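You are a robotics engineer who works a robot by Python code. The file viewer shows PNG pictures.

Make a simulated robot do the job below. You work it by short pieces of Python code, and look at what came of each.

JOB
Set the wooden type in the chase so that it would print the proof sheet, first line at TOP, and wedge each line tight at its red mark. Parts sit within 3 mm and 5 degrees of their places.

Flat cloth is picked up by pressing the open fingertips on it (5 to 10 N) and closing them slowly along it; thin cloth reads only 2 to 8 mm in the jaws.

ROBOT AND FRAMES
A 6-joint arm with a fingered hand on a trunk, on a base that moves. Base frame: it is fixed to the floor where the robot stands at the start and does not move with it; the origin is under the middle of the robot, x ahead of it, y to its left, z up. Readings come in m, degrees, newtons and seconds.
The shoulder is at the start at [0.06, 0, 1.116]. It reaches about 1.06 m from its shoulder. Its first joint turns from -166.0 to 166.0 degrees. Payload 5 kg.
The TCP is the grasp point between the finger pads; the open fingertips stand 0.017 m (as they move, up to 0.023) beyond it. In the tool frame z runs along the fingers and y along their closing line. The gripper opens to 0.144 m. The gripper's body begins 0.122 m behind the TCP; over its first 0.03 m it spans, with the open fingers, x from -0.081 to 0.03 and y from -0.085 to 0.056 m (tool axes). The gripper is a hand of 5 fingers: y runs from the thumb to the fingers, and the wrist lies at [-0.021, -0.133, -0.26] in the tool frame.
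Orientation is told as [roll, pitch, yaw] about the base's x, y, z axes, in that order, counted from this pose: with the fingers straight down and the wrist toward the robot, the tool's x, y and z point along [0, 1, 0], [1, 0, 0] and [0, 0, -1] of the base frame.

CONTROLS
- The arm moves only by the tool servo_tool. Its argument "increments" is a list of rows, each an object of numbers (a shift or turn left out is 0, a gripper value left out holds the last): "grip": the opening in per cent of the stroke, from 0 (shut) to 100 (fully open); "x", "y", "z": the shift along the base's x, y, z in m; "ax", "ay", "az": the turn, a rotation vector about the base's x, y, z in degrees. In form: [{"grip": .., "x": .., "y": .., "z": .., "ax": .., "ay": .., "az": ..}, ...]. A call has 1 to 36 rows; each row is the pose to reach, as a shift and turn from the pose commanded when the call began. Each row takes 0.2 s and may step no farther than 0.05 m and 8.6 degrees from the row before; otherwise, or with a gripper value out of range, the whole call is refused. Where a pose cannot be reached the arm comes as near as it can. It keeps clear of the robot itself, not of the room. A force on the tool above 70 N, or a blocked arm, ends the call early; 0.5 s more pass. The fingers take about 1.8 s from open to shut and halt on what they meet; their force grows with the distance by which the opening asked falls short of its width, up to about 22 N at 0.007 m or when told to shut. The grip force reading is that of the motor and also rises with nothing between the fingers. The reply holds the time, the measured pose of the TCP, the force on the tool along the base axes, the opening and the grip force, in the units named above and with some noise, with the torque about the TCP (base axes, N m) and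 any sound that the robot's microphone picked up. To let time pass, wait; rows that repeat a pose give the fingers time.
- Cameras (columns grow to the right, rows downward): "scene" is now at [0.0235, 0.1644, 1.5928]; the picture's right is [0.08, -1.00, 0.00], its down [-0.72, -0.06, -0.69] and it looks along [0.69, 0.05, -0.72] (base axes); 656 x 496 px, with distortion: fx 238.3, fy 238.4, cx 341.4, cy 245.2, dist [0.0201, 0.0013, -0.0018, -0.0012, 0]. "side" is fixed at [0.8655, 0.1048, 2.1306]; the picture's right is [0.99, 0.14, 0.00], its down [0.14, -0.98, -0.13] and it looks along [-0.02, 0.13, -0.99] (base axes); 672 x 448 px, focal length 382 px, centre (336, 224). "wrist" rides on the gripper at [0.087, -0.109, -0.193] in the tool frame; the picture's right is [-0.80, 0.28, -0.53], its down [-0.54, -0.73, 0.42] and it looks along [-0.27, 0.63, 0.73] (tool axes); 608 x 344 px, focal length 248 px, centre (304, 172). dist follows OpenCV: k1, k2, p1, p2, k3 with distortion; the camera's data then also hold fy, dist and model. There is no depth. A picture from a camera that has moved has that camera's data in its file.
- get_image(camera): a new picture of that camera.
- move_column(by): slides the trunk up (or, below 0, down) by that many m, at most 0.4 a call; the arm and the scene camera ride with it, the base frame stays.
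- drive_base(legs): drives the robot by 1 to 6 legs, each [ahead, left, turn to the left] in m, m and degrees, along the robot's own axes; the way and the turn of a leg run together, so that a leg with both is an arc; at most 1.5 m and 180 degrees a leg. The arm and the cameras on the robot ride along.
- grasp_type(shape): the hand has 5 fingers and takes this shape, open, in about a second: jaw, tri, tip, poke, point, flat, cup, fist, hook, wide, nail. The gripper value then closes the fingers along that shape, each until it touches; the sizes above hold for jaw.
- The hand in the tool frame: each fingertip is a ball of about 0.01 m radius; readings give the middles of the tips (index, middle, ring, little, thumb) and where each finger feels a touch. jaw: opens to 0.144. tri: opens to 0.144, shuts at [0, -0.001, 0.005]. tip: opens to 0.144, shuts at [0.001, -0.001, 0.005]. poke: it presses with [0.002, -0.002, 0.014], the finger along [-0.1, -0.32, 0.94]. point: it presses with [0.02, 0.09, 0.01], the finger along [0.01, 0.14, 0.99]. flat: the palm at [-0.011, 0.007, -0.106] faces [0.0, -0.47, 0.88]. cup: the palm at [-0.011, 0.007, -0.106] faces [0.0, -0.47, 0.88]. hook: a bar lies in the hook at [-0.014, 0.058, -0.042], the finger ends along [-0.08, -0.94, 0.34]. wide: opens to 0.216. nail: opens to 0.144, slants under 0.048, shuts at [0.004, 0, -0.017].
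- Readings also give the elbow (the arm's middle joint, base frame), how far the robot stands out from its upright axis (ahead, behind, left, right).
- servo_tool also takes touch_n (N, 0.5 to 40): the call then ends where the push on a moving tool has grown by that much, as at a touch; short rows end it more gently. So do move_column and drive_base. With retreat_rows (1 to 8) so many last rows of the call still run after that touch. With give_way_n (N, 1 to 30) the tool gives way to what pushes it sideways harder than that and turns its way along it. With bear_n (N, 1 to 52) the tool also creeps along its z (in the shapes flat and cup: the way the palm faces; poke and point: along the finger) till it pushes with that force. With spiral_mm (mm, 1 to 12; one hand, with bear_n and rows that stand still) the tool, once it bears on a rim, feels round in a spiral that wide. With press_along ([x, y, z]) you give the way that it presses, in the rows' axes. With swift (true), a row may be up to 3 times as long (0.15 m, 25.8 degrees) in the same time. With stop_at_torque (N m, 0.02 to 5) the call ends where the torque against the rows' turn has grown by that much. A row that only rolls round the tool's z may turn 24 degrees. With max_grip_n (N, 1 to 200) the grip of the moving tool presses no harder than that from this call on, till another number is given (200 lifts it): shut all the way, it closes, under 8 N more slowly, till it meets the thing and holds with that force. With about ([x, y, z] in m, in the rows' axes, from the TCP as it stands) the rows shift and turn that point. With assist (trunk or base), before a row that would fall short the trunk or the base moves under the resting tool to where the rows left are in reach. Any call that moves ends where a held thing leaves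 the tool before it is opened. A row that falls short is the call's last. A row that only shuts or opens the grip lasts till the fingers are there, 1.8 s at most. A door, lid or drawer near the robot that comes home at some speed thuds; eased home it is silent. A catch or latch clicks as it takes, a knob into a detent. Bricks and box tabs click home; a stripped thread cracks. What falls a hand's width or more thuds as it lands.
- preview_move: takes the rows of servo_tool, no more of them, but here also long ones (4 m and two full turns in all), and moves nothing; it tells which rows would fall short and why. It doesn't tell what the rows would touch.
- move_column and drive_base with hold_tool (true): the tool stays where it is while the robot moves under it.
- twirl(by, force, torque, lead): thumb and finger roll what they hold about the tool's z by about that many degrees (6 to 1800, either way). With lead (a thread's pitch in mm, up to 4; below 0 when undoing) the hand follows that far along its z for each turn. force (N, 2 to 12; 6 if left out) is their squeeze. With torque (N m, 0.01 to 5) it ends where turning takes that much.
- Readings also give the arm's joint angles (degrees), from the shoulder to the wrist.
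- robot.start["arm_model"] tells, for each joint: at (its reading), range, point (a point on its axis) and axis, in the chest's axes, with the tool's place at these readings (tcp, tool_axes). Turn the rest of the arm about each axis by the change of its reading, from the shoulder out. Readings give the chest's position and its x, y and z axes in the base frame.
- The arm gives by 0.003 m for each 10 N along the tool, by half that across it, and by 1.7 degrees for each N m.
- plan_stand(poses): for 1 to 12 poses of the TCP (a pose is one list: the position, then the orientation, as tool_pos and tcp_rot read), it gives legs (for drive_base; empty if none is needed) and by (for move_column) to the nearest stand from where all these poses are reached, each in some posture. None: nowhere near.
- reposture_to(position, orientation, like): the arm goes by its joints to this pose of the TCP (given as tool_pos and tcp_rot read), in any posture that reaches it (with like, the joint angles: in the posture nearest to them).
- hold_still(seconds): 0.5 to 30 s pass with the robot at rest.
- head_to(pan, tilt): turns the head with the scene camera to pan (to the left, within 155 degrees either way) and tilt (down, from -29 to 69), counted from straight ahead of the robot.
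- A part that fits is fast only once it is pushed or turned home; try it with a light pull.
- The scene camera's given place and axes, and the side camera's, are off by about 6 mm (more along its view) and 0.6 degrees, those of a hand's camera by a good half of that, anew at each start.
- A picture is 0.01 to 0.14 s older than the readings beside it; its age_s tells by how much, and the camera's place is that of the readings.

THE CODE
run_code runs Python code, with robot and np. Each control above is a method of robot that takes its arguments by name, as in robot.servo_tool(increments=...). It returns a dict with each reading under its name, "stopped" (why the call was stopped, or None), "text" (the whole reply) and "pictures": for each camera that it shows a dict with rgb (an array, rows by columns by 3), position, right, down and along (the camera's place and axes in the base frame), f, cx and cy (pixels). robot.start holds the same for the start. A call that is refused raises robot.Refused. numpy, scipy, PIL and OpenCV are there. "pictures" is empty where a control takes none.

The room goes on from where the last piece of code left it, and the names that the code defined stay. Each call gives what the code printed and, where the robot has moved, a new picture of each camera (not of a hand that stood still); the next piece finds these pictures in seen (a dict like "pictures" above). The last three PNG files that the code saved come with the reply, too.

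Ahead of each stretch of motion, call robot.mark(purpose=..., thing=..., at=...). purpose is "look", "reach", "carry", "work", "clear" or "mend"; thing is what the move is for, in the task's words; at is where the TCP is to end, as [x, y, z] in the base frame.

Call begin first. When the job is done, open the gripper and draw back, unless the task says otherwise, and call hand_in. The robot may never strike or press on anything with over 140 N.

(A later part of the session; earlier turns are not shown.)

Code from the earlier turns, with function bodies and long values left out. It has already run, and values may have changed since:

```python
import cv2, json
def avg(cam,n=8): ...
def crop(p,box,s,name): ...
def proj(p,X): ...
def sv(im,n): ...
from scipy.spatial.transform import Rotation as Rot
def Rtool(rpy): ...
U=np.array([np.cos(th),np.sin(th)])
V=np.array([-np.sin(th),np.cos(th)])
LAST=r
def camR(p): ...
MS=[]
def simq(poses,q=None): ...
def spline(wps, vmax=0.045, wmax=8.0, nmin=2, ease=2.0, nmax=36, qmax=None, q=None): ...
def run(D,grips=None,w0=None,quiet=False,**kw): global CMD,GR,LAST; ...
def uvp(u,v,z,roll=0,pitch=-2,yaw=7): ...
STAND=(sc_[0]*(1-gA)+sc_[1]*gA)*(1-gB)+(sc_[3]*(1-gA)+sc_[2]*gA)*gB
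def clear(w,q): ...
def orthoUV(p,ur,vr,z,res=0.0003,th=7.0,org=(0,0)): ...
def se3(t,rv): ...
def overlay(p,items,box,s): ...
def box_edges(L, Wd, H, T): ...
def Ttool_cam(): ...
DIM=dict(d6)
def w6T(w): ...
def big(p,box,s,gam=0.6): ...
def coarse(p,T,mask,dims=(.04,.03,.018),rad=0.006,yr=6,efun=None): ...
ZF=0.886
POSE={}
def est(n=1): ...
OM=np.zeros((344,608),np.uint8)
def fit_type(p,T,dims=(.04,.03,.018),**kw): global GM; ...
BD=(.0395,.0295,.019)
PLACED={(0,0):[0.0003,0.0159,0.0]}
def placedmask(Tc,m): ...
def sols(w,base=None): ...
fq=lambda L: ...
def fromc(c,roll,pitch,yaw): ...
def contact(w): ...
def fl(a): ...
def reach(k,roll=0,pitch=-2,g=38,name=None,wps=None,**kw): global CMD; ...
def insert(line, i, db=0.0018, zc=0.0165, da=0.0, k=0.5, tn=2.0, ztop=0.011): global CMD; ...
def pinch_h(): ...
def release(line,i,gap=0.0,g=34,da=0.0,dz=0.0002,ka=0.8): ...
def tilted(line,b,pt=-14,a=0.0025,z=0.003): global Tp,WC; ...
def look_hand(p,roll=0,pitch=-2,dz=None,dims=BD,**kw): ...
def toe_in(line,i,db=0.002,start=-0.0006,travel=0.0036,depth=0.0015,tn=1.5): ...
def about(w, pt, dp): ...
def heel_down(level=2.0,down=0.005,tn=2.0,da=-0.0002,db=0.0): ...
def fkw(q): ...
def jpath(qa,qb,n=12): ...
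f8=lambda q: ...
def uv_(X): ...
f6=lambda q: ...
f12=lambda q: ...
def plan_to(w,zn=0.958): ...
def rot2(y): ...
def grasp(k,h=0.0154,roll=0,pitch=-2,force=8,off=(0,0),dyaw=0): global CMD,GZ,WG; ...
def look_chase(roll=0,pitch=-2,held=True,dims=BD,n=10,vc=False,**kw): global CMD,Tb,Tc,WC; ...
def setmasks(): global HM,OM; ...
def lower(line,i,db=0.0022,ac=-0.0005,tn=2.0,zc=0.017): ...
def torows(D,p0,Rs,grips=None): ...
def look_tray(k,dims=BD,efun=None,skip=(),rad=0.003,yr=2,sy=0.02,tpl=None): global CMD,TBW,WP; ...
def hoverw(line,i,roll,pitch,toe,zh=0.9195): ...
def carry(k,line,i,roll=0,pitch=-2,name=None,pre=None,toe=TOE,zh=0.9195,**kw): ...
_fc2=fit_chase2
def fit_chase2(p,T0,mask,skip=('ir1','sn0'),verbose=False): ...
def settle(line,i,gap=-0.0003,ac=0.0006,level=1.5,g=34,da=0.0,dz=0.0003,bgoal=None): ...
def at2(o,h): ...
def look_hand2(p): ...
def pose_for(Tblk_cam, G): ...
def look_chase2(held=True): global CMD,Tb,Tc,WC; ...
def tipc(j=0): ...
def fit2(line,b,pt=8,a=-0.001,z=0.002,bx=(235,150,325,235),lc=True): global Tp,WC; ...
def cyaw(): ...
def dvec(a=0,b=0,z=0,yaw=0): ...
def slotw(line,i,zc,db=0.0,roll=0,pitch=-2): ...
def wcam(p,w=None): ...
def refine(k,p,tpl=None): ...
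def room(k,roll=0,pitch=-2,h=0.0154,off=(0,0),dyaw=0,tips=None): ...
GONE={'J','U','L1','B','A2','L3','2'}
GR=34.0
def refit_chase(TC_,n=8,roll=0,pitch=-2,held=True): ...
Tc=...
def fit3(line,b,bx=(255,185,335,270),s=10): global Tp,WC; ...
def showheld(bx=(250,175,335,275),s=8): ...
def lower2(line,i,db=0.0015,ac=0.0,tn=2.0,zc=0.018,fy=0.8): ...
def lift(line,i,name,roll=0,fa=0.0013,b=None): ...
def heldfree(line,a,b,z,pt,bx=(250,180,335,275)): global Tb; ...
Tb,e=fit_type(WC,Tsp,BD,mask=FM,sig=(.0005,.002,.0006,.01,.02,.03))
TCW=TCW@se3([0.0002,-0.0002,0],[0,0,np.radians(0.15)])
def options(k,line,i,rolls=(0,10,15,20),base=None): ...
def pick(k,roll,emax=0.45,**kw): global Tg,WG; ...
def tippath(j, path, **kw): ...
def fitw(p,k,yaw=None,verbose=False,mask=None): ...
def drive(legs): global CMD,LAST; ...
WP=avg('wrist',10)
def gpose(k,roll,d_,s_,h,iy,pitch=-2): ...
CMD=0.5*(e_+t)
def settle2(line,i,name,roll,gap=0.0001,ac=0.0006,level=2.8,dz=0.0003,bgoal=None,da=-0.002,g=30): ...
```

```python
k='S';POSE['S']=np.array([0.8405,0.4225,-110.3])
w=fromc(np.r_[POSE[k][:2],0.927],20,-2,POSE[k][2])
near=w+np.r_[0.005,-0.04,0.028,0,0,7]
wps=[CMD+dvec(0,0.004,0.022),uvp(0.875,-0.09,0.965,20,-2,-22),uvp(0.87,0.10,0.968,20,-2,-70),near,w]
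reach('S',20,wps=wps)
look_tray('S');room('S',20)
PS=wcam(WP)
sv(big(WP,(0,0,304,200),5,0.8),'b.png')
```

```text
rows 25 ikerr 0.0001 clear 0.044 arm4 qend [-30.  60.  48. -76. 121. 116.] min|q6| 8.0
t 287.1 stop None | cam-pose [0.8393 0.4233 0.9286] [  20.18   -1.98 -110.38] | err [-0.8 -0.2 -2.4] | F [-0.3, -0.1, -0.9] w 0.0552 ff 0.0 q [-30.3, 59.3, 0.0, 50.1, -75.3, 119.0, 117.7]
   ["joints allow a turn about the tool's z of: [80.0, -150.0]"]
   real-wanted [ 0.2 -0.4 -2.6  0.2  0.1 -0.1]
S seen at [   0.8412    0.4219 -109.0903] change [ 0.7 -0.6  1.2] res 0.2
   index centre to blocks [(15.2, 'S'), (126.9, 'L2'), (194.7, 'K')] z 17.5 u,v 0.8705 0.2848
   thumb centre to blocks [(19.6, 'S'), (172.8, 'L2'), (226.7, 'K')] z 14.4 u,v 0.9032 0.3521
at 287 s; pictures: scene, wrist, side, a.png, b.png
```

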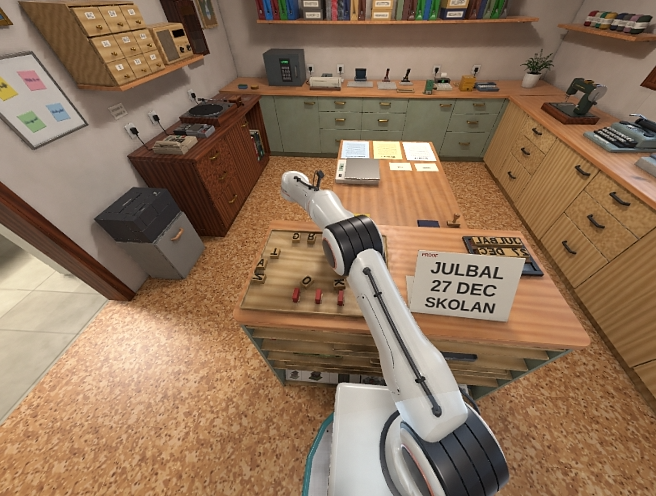

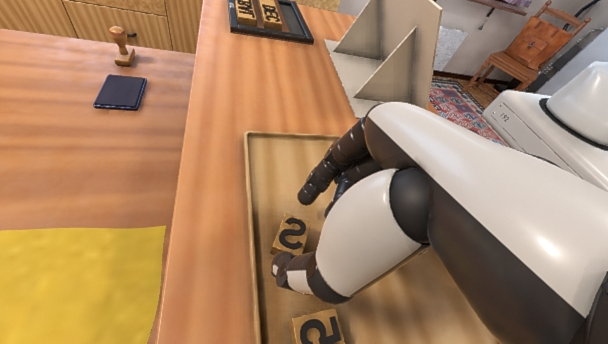

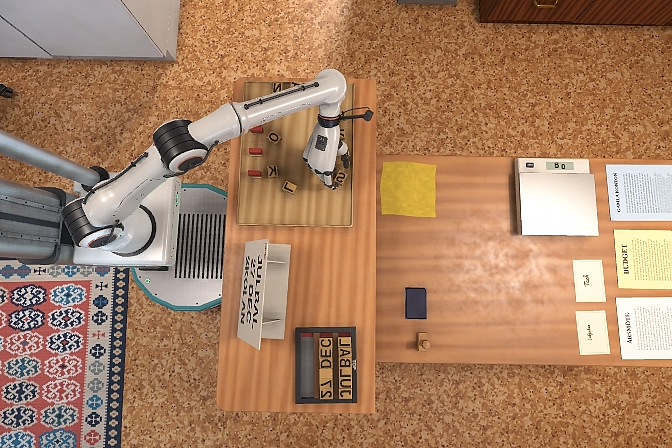

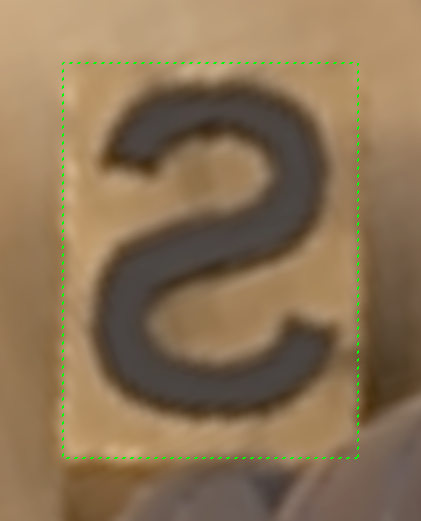

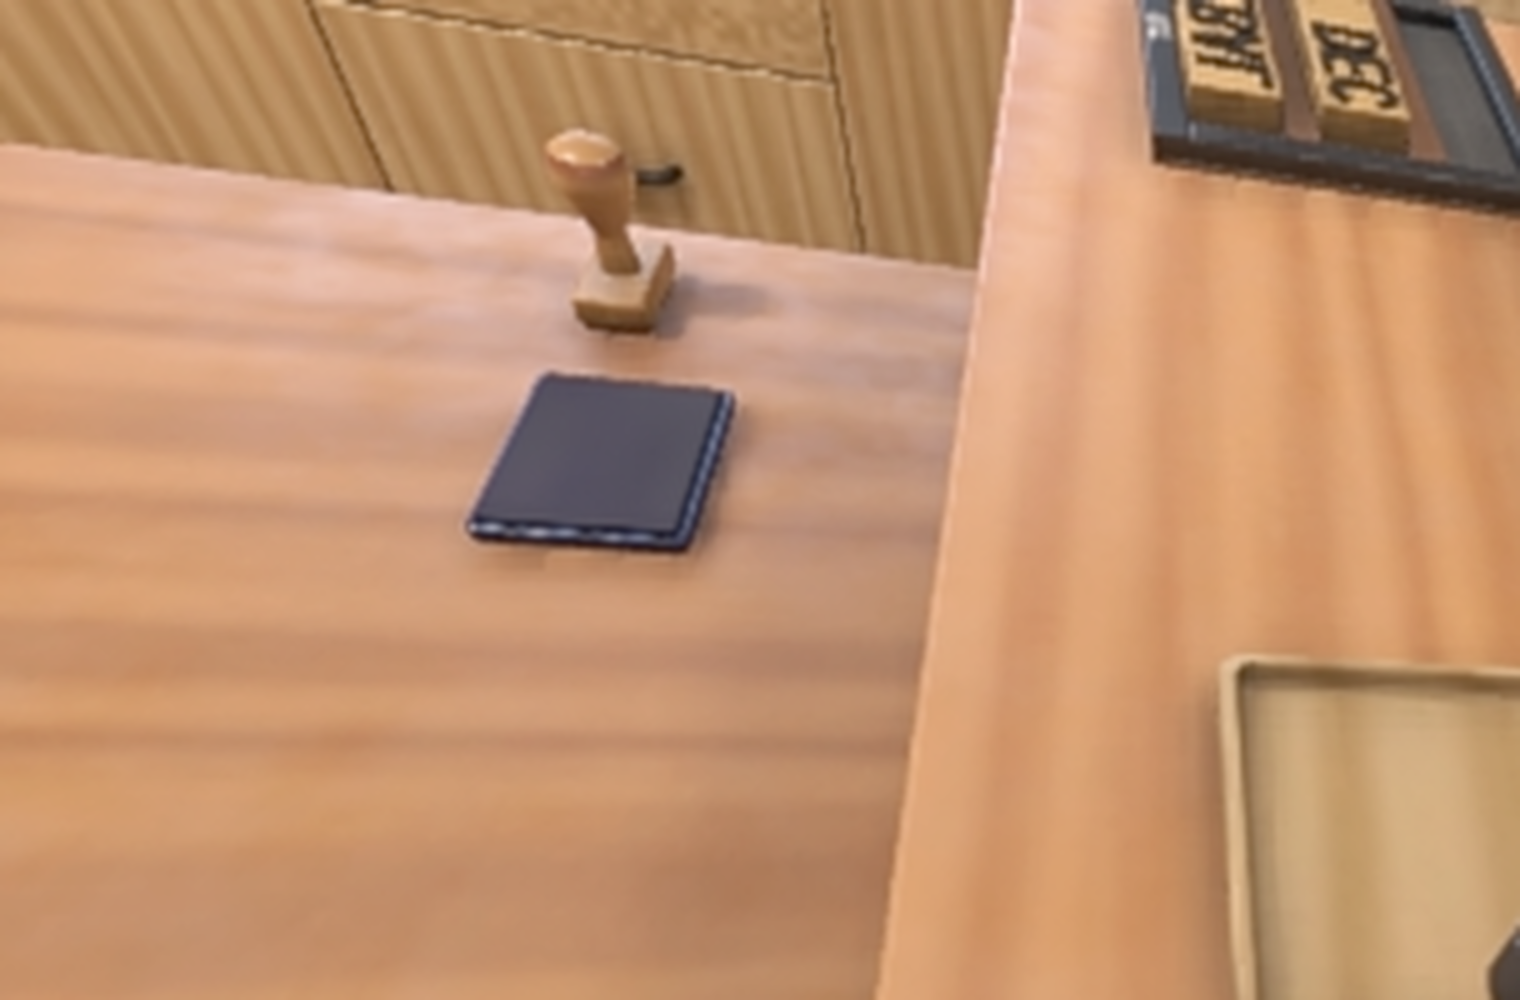

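```python
pick('S',20,h=0.0163)
carry('S',2,0,20,pre=[CMD+[0,0,0.032,0,0,0],uvp(0.87,0.12,0.968,20,-2,-70),uvp(0.865,-0.10,0.965,20,0,-18),uvp(0.84,-0.24,0.96,20,1.5,4)],zh=0.9215)
look_chase(20,vc=True);showheld()
```

```text
t 289.9 stop None | cam-pose [0.8398 0.4236 0.9073] [  19.46   -1.97 -109.22] | err [-0.5 -0.7  0.5] | F [-0.3, -0.6, -0.1] w 0.0379 ff 8.0 q [-30.1, 60.5, 0.0, 50.9, -73.3, 115.9, 119.3]
   ['touch: [[0.0012, 0.0201, 0.0057], -, -, -, [0.0004, -0.0199, 0.0043]]', "joints allow a turn about the tool's z of: [80.0, -140.0]"]
   at grasp real-wanted [-0.4 -0.2 -0.  -0.6  0.1 -0.2]
   tips [0.0009, 0.0278, 0.0052] [0.0, -0.0293, 0.0032]
in hand vs nominal [-1.34 -0.16  0.06] [ 0.06 -0.05  0.16] res 0.29 tips -0.9
rows 29 ikerr 0.0001 clear 0.043 arm4 qend [ 53.  66.  38.  15.  87. -85.] min|q6| 8.0
t 293.0 stop stopped in row 14: the held thing left the tool; the commanded pose is now the measured one | cam-pose [0.8637 0.1055 0.9667] [ 19.74  -0.86 -40.16] | err [ 34.4 364.3  40.2] | F [-0.1, 0.0, 0.6] w 0.0235 ff 0.1 q [12.1, 18.0, 0.0, 112.7, -46.5, 12.3, 78.2]
   ["joints allow a turn about the tool's z of: [200.0, 0.0]", 'stopped in row 14: the held thing left the tool; the commanded pose is now the measured one']
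   real-wanted [ 32.5 364.3  40.2  -0.3  -2.8 -48.7]
{'on': (1, 0.08)}
chase res 0.08 vs known [-1.6   0.   -0.11] [-0.21  0.21 -0.04]
in hand vs nominal [-1.39 -1.06 -0.87] [-0.1   0.13  0.73] res 0.61 tips -0.5
held in chase [-26.3  374.55  58.03] [ -0.07   1.36 -47.94]
[-24.3601 373.9421  74.158 ] [ -9.9761 358.6602  73.9546] [-39.3344 389.9857  74.4767]
at 294 s; pictures: scene, wrist, side, b.png, a.png
```

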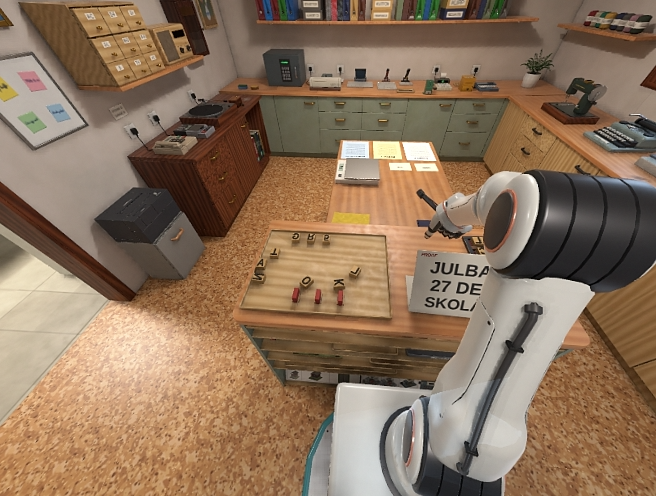

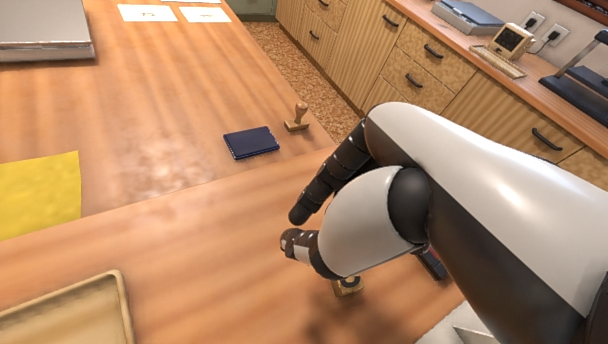

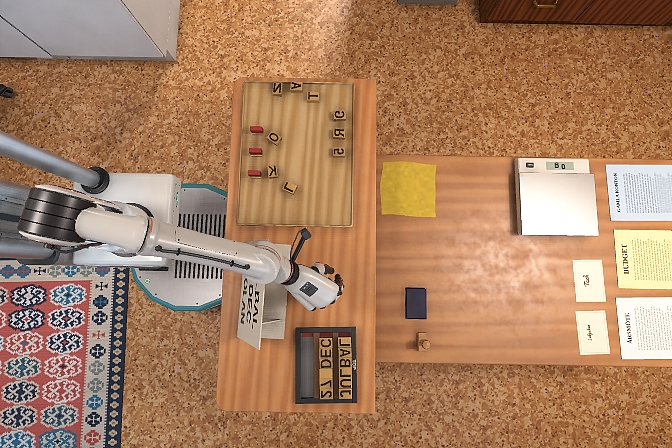

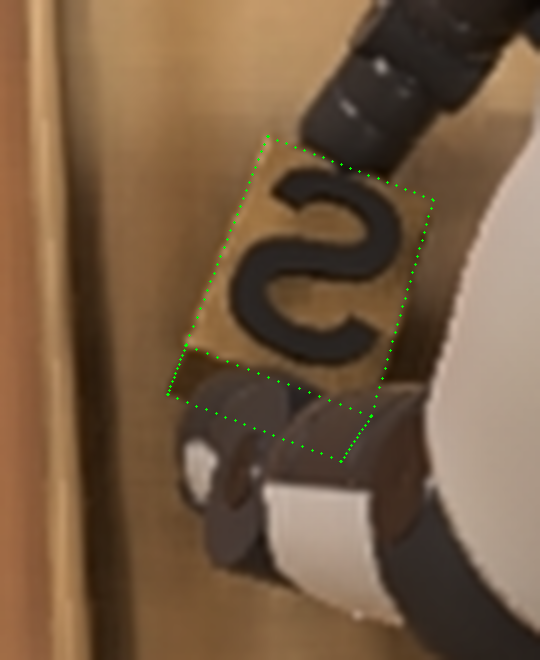

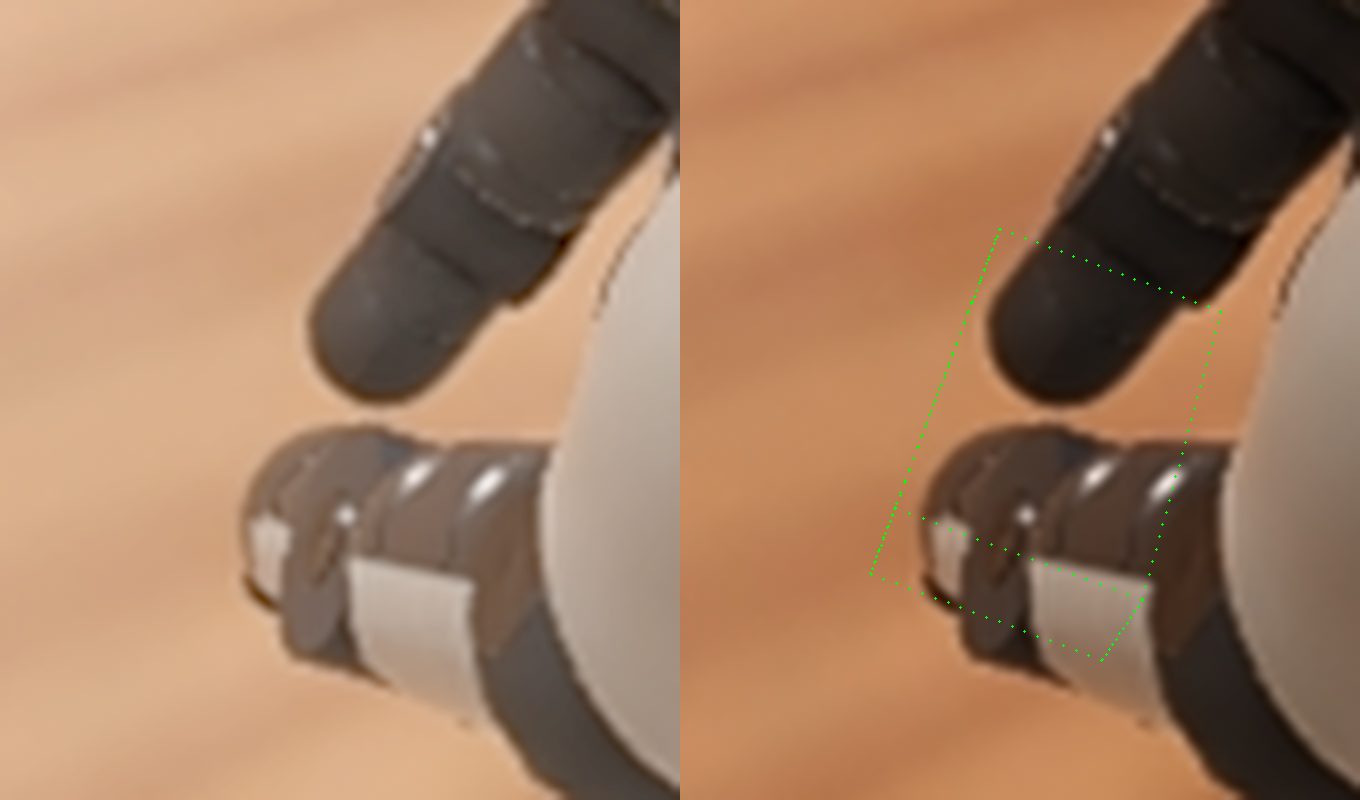

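```python
GONE.discard('S');MS.pop() if False else None
WP=avg('wrist',12);CMD=est();pw=wcam(WP);print(CMD,GR)
ZT=[v for k,v in globals().items() if k in('ZT','ZTAB','ZB')];print(ZT)
crop(WP,(310,255,390,320),12,'a.png')
def ray(p,uv,z):
    d=p['along']+p['right']*(uv[0]-p['cx'])/p['f']+p['down']*(uv[1]-p['cy'])/p['f'];return p['position']+d*(z-p['position'][2])/d[2]
c=ray(pw,(349,280),0.903);print(c,c[:2]@U,c[:2]@V)
im,us,vs=orthoUV(pw,(c[:2]@U-0.05,c[:2]@U+0.05),(c[:2]@V-0.05,c[:2]@V+0.05),0.902,0.00015);sv(im,'b.png')
ps=avg('side',8);crop(ps,(270,240,370,340),8,'c.png')
```

```text
[  0.8628   0.1054   0.9662  19.7211  -0.794  -40.1372] 0.0
[]
[0.806  0.0515 0.903 ] 0.8062479567666485 -0.04706748754725783
at 294 s; pictures: a.png, b.png, c.png
```

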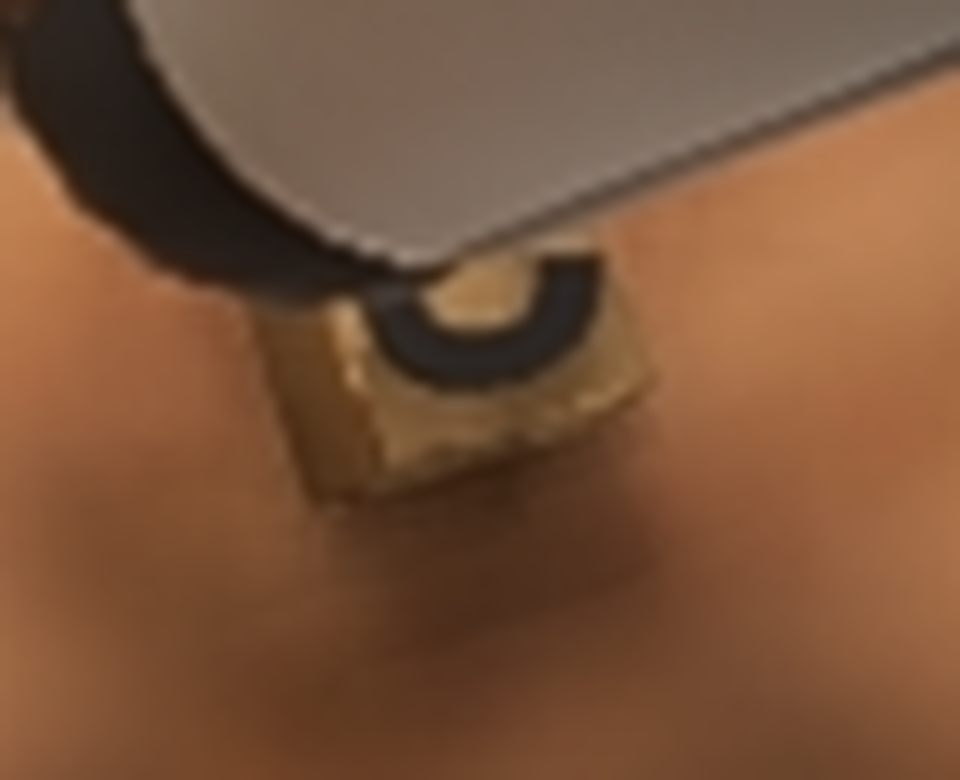

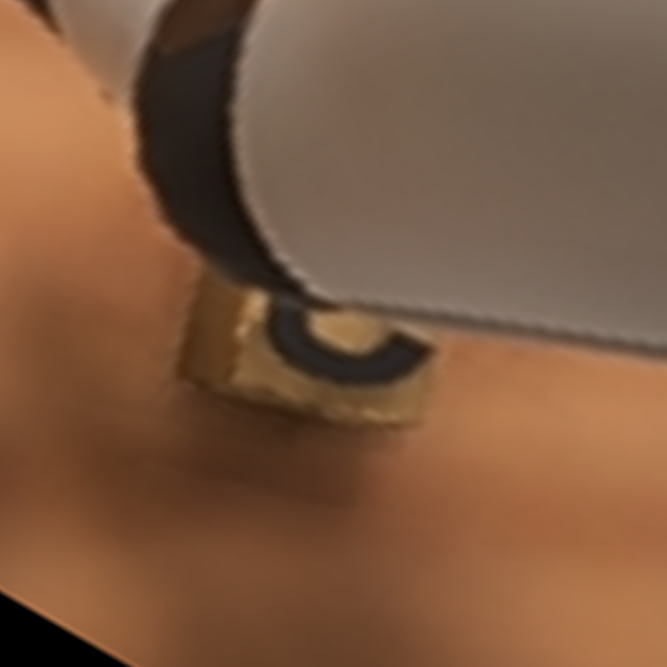

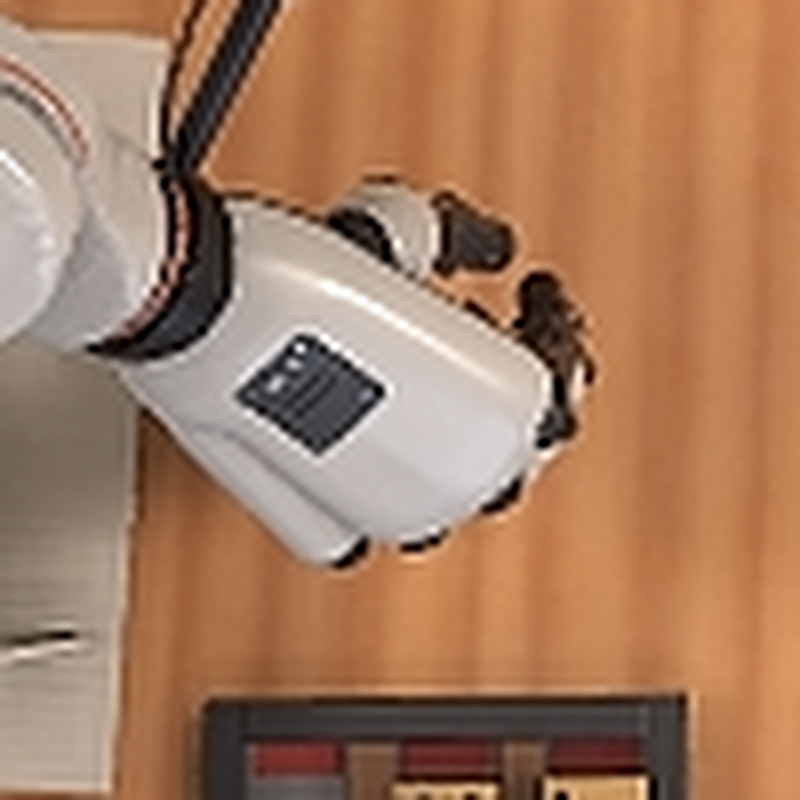

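```python
POSE['S']=np.r_[0.8138*U-0.0494*V,-3.0];PS1=pw
for r_ in(10,15,20,25):
    for z in(0.924,0.898):
        w_=fromc(np.r_[POSE['S'][:2],z],r_,-2,-3)
        print(r_,z,[(np.round(q),np.round(clear(w_,q)[0],3),clear(w_,q)[1]) for q in sols(w_)])
# the stand as modelled, over the last wrist picture from the drive back and the present side picture
im=np.ascontiguousarray(PS['rgb']).copy();im=cv2.resize(im,None,fx=3,fy=3)
for q in proj(PS,STAND)*3+1: cv2.circle(im,(int(q[0]),int(q[1])),1,(255,0,0),-1)
sv(im[:600,600:1600],'a.png')
```

```text
10 0.924 [(array([ 26.,  21., 112.,  56.,  24., -74.]), np.float64(0.005), 'arm4')]
10 0.898 [(array([ 26.,  24., 113.,  65.,  22., -83.]), np.float64(-0.016), 'arm4')]
15 0.924 [(array([ 29.,  23., 111.,  59.,  30., -79.]), np.float64(-0.001), 'arm4')]
15 0.898 [(array([ 29.,  26., 112.,  66.,  29., -86.]), np.float64(-0.021), 'arm4')]
20 0.924 [(array([ 31.,  25., 110.,  61.,  36., -82.]), np.float64(-0.008), 'arm4')]
20 0.898 [(array([ 31.,  27., 110.,  66.,  35., -88.]), np.float64(-0.027), 'arm4')]
25 0.924 [(array([ 33.,  27., 108.,  61.,  42., -84.]), np.float64(-0.017), 'arm4')]
25 0.898 [(array([ 33.,  30., 109.,  65.,  41., -89.]), np.float64(-0.035), 'arm4')]
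at 294 s; pictures: a.png
```

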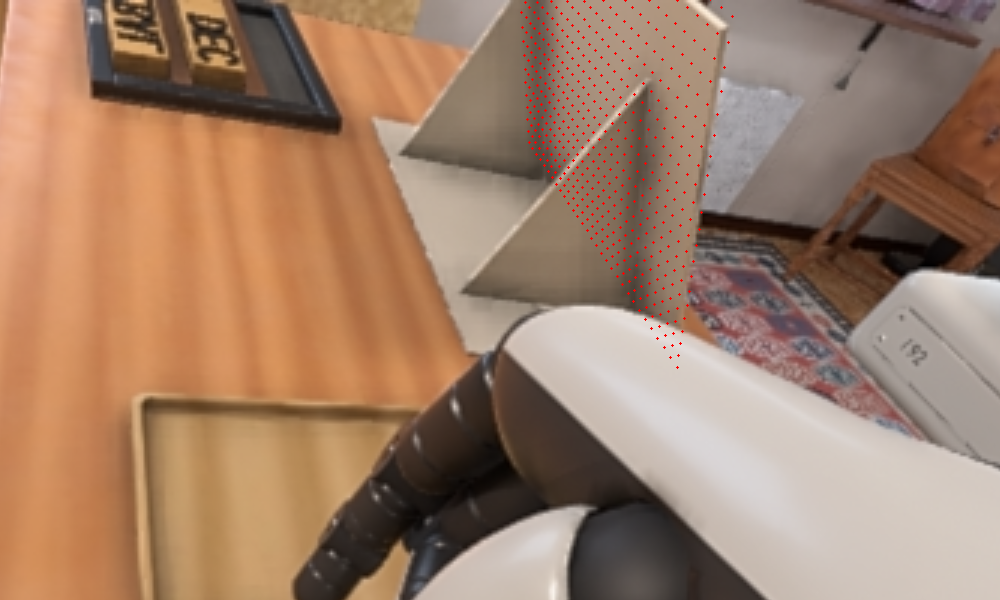

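```python
for r_ in(-20,-10,0,5):
    w_=fromc(np.r_[POSE['S'][:2],0.898],r_,-2,-3)
    print('len',r_,[(np.round(q),np.round(clear(w_,q)[0],3),clear(w_,q)[1]) for q in sols(w_)])
    w_=slotw(2,0,0.908,0,r_,2);print('      chase',[(np.round(q),np.round(clear(w_,q)[0],3),clear(w_,q)[1]) for q in sols(w_)])
for y in(-93,87):
  for r_ in(-10,0,10,20):
    w_=fromc(np.r_[POSE['S'][:2],0.898],r_,-2,y)
    print('wid',y,r_,[(np.round(q),np.round(clear(w_,q)[0],3),clear(w_,q)[1]) for q in sols(w_)])
    w_=slotw(2,0,0.908,0,0,0);w_=fromc(contact(w_),r_,-2,cyaw()+y+3);print('      chase',[(np.round(q),np.round(clear(w_,q)[0],3),clear(w_,q)[1]) for q in sols(w_)])
for u in(0.84,0.87,0.90,0.92):
  for r_ in(0,10,20):
    w_=fromc(np.r_[u*U-0.06*V,0.898],r_,-2,-3)
    print('u',u,r_,[(np.round(q),np.round(clear(w_,q)[0],3),clear(w_,q)[1]) for q in sols(w_)])
```

```text
len -20 [(array([ 10.,  22., 117., -92.,  18.,  70.]), np.float64(-0.003), 'arm4')]
      chase [(array([ 44.,  38.,  87.,  31.,  25., -89.]), np.float64(-0.008), 'cam')]
len -10 [(array([ 16.,  21., 116., -59.,   6.,  45.]), np.float64(-0.004), 'arm4')]
      chase [(array([ 47.,  42.,  78.,  26.,  40., -88.]), np.float64(0.025), 'cam')]
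len 0 [(array([ 21.,  22., 115.,  54.,  10., -68.]), np.float64(-0.008), 'arm4')]
      chase [(array([ 49.,  48.,  67.,  23.,  55., -88.]), np.float64(0.063), 'cam')]
len 5 [(array([ 24.,  23., 114.,  62.,  16., -78.]), np.float64(-0.011), 'arm4')]
      chase [(array([ 50.,  52.,  61.,  21.,  62., -87.]), np.float64(0.081), 'cam')]
wid -93 -10 [(array([  3.,  43.,  79., -66.,  91.,  82.]), np.float64(0.087), 'fing')]
      chase [(array([ 30.,  50.,  67., -64.,  68.,  60.]), np.float64(0.094), 'arm4')]
wid -93 0 [(array([  3.,  37.,  91., -65.,  77.,  98.]), np.float64(0.068), 'hand')]
      chase [(array([ 32.,  43.,  78., -61.,  52.,  72.]), np.float64(0.065), 'arm4')]
wid -93 10 [(array([  2.,  31., 101., -69.,  66., 115.]), np.float64(0.04), 'arm4')]
      chase [(array([ 35.,  38.,  88., -61.,  38.,  86.]), np.float64(0.036), 'arm4')]
wid -93 20 [(array([  2.,  28., 110., -77.,  57., 135.]), np.float64(0.003), 'arm4')]
      chase [(array([ 38.,  35.,  96., -70.,  23., 107.]), np.float64(0.012), 'arm4')]
wid 87 -10 [(array([  30.,   41.,   83.,   20.,   82., -158.]), np.float64(-0.02), 'cam')]
      chase []
wid 87 0 [(array([  29.,   48.,   71.,    9.,   94., -151.]), np.float64(0.014), 'cam')]
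      chase []
wid 87 10 [(array([  27.,   57.,   56.,   -1.,  109., -147.]), np.float64(0.05), 'cam')]
      chase []
wid 87 20 [(array([  26.,   70.,   35.,  -15.,  131., -148.]), np.float64(0.071), 'arm3')]
      chase []
u 0.84 0 [(array([ 21.,  25., 110.,  44.,  11., -59.]), np.float64(0.013), 'arm4')]
u 0.84 10 [(array([ 26.,  27., 107.,  59.,  23., -77.]), np.float64(0.005), 'arm4')]
u 0.84 20 [(array([ 31.,  31., 105.,  62.,  35., -83.]), np.float64(-0.008), 'arm4')]
u 0.87 0 [(array([ 20.,  29., 104.,  33.,  13., -47.]), np.float64(0.036), 'arm4')]
u 0.87 10 [(array([ 25.,  31., 102.,  54.,  23., -70.]), np.float64(0.028), 'arm4')]
u 0.87 20 [(array([ 29.,  34.,  99.,  59.,  35., -78.]), np.float64(0.014), 'arm4')]
u 0.9 0 [(array([ 19.,  32.,  98.,  24.,  14., -38.]), np.float64(0.06), 'arm4')]
u 0.9 10 [(array([ 23.,  34.,  96.,  48.,  24., -63.]), np.float64(0.05), 'arm4')]
u 0.9 20 [(array([ 28.,  37.,  93.,  55.,  35., -73.]), np.float64(0.037), 'arm4')]
u 0.92 0 [(array([ 18.,  35.,  94.,  19.,  16., -33.]), np.float64(0.075), 'arm4')]
u 0.92 10 [(array([ 23.,  37.,  92.,  43.,  25., -58.]), np.float64(0.066), 'arm3')]
u 0.92 20 [(array([ 27.,  40.,  89.,  53.,  35., -69.]), np.float64(0.051), 'arm3')]
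at 294 s; pictures: none, as the robot has not moved
```

```python
ZTB=0.883
w=fromc(np.r_[POSE['S'][:2],0.925],0,-2,POSE['S'][2]-90)
mid=CMD+(w-CMD)*np.r_[.45,.6,.2,.75,.7,.75]
D=spline([CMD,mid,w],0.03,8.0,2,2.0,qmax=14)
Q,E=simq([(w_[:3],Rtool(w_[3:])) for w_ in D]);cl=min(clear(w_,q) for w_,q in zip(D,Q));print(len(D),E.max(),cl,np.round(Q[-1]))
assert E.max()<0.002 and cl[0]>0.025
robot.mark(purpose='mend',thing='type S',at=fl(np.r_[POSE['S'][:2],.903]))
run(D,[32.0]*len(D))
WP=avg('wrist',12);CMD=est();PS2=wcam(WP)
im,us,vs=orthoUV(PS2,(0.8138-0.045,0.8138+0.045),(-0.0494-0.045,-0.0494+0.045),0.902,0.00012);sv(im,'a.png')
crop(WP,(240,180,350,290),7,'b.png')
```

```text
10 7.364403814244449e-05 (np.float64(0.04504762997500649), 'arm4') [  3.  34.  90. -65.  80.  95.]
t 296.1 stop None | cam-pose [0.8146 0.051  0.9291] [  0.36  -2.27 -92.73] | err [ 0.8  0.4 -0.7] | F [0.5, -0.9, -0.6] w 0.0464 ff 0.1 q [3.0, 34.4, 0.0, 90.4, -65.6, 79.6, 95.6]
   ["joints allow a turn about the tool's z of: [140.0, -70.0]"]
at 296 s; pictures: scene, wrist, side, a.png, b.png
```

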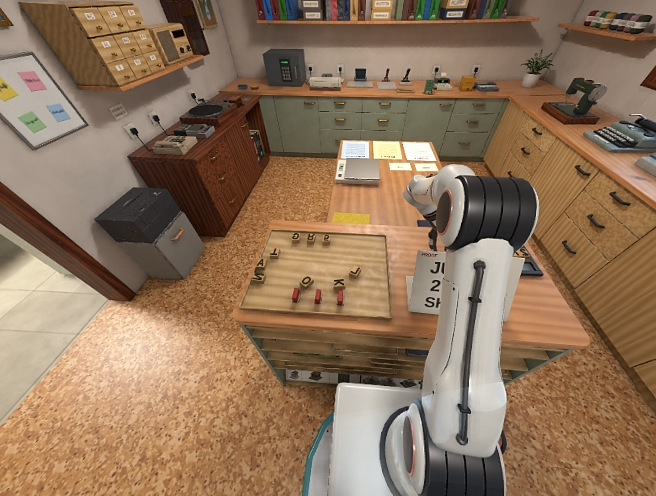

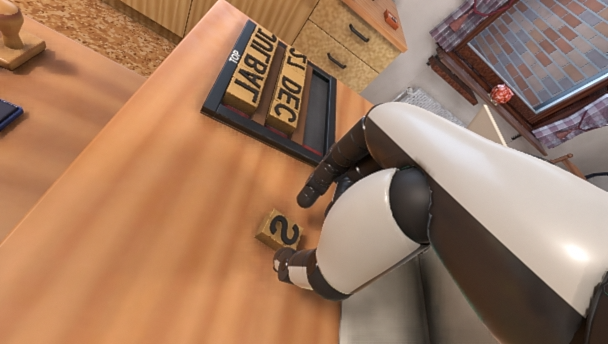

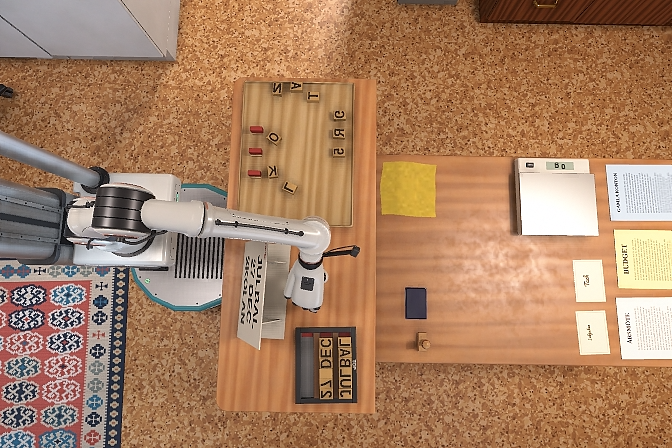

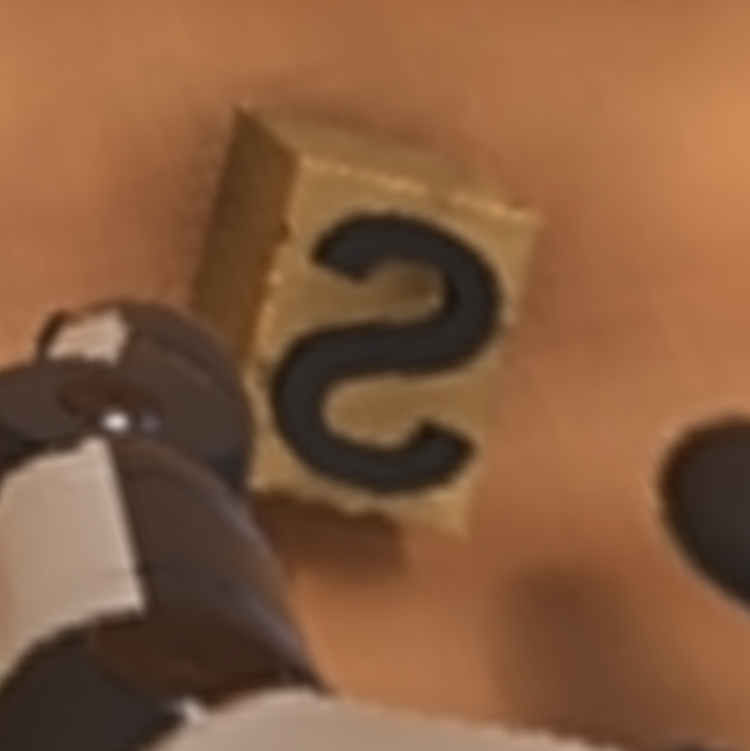

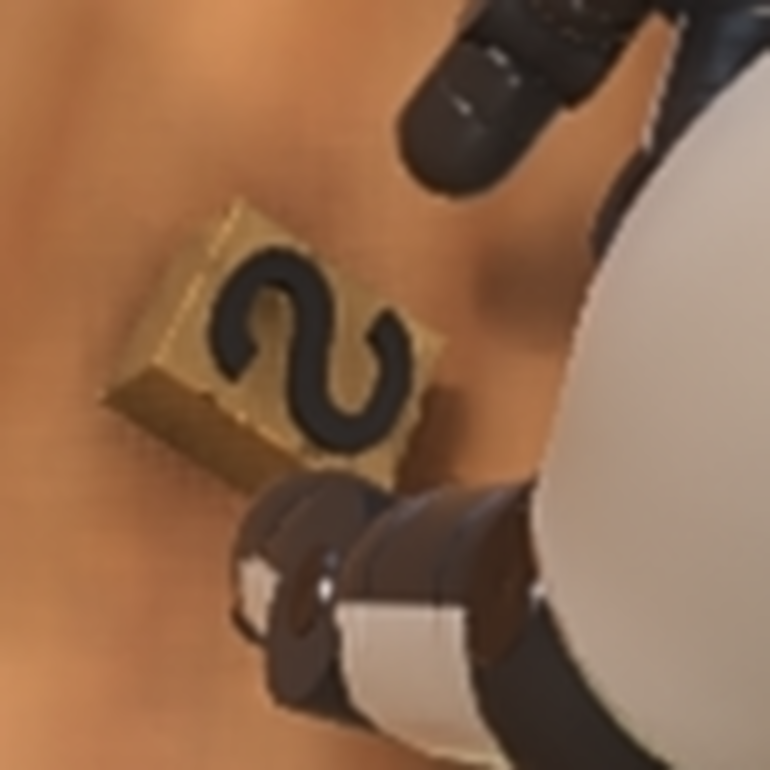

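```python
def fitz(p,xy,yaw,z,mask,skip=()):
    Tcam=np.eye(4);Tcam[:3,:3]=camR(p);Tcam[:3,3]=p['position']
    T0=np.linalg.inv(Tcam)@se3(np.r_[xy,z],[0,0,np.radians(yaw)])
    T=coarse(p,T0,mask,BD,rad=0.004,yr=2)
    T,e=fit_type(p,T,BD,mask=mask,sig=(.003,.003,1e-5,.002,.002,.05),prior=T0,skip=skip)
    Tw=Tcam@T;y=Rot.from_matrix(Tw[:3,:3]).as_euler('xyz',degrees=True)[2]
    return np.r_[Tw[:2,3],y],e,T
for z in(0.880,0.883,0.886):
    o2=fitz(PS2,0.8172*U-0.0502*V,-5,z,OM)
    # near corners picked in the first view
    a1=ray(PS1,proj(PS1,np.r_[(0.85625-398*.00015)*U+(0.00293-230*.00015)*V,0.902][None])[0],z+0.019)
    a2=ray(PS1,proj(PS1,np.r_[(0.85625-430*.00015)*U+(0.00293-422*.00015)*V,0.902][None])[0],z+0.019)
    c1=(a1+a2)[:2]/2+rot2(o2[0][2])@[0.01975,0]
    print(z,o2[0],round(o2[1],2),'view1',c1,'diff',np.round((o2[0][:2]-c1)*1e3,1))
print(PS1['position'],PS2['position'])
Tcam=w6T(CMD)@np.linalg.inv(Ttool_cam());T0=np.linalg.inv(Tcam)@TCW
Tc,e,x=_fc2(WP,T0,placedmask(T0,OM),(),True);print(e,x)
d=DIM;a0=d['cw']/2+d['fw'];a3=-2*.058-a0;bl=d['Ln']+d['fw']
its=[(Tc,[((a0,bl,z),(a3,bl,z),'x')],c) for z,c in((d['hf'],(0,255,255)),(-0.0047,(0,255,0)),(-0.0077,(255,0,0)))]
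sv(overlay(WP,its,(195,95,335,175),10),'a.png')
```

```text
0.88 [ 0.816   0.0488 -7.8173] 0.23 view1 [0.8135 0.0469] diff [2.5 1.9]
0.883 [ 0.8171  0.0501 -7.2465] 0.16 view1 [0.8134 0.0487] diff [3.7 1.4]
0.886 [ 0.8182  0.0515 -7.027 ] 0.28 view1 [0.8134 0.0503] diff [4.8 1.3]
[0.7861 0.1904 1.1765] [0.9051 0.1649 1.1188]
{'of': (75, 0.38), 'ol': (52, 0.23), 'or': (26, 0.2), 'if': (5, -0.63), 'sf0': (1, -0.92), 'sl0': (5, -0.06), 'sr0': (1, 0.18), 'sf1': (1, -0.44), 'sn1': (54, 0.14), 'sl1': (5, -0.12), 'il0': (11, -0.23), 'il1': (9, -0.05), 'ir2': (13, -0.29), 'il2': (10, 0.09), 'in': (57, 0.0), 'on': (53, -0.09)}
0.20873880448374876 [ 0.0042  0.0019 -0.0017  0.0006  0.0022 -0.0023]
at 296 s; pictures: a.png
```

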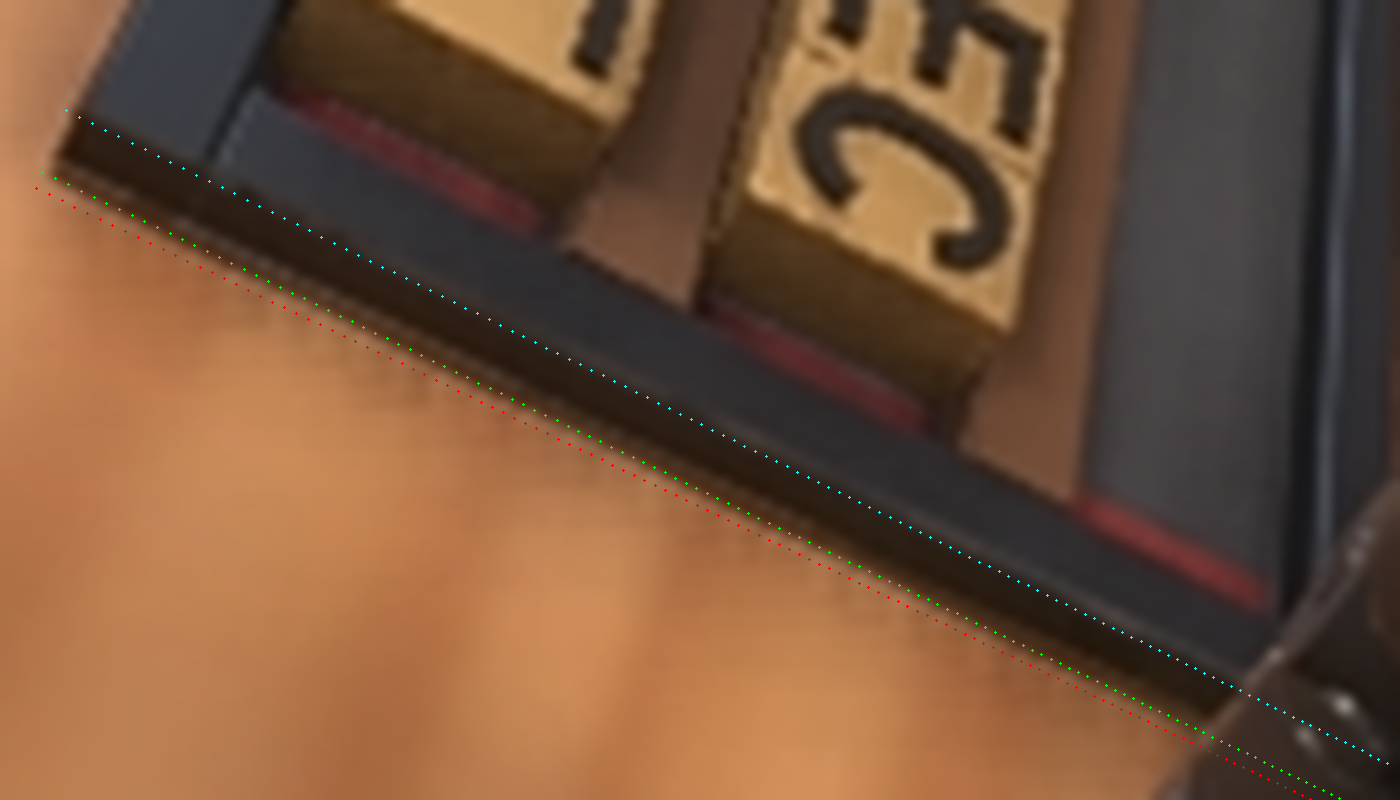

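```python
ZTB=0.8825;POSE['S']=np.array([0.8169,0.0499,-7.2]);h=0.0145
y=POSE['S'][2]-90
t=fromc(np.r_[POSE['S'][:2]+rot2(y)@[-0.001,0],ZTB+h],0,-2,y)
d=t-CMD;fr=[(.6,.2),(1,.55),(1,.87),(1,1)]
D=np.array([CMD+d*np.r_[a,a,b_,a,a,a] for a,b_ in fr]+[t])
rr=run(D,[GR]*4+[0],max_grip_n=8);e_=est();GZ=0.5*(contact(e_)[2]+ZTB+h)+0.0048+(ZF-ZTB);CMD=0.5*(e_+t)
print(np.round((e_-t)*[1e3,1e3,1e3,1,1,1],1),LAST['fingertips'][0],LAST['fingertips'][4])
WG=avg('wrist',12);Tg,rel_=look_hand2(WG)
sv(np.hstack([big(WG,(245,175,340,285),7),overlay(WG,[(Tg,box_edges(*BD,Tg),(0,255,0))],(245,175,340,285),7)]),'a.png')
```

```text
t 299.1 stop None | cam-pose [0.8156 0.0512 0.9023] [ -0.43  -2.08 -97.39] | err [-1.5 -0.2  0.5] | F [-0.5, -0.1, -1.1] w 0.0285 ff 8.6 q [3.2, 38.9, 0.0, 86.8, -64.7, 82.1, 97.6]
   ['touch: [[0.0014, 0.016, 0.0053], -, -, -, [0.0014, -0.014, 0.0044]]', "joints allow a turn about the tool's z of: [130.0, -70.0]"]
[-1.7 -0.5  0.9 -0.4 -0.  -0.2] [0.0013, 0.023, 0.0048] [0.0003, -0.0228, 0.004]
{'tx1': (17, -0.25), 'ty1': (7, -0.03), 'bx1': (13, 0.3), 'by1': (8, -0.11), 'v11': (12, -0.17), 'v1-1': (9, -0.02), 'tx-1': (7, -0.41), 'ty-1': (8, 0.1)}
in hand vs nominal [ 0.62  1.3  -0.7 ] [-0.01  0.23  1.46] res 0.2 tips -0.3
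at 299 s; pictures: scene, wrist, side, a.png
```

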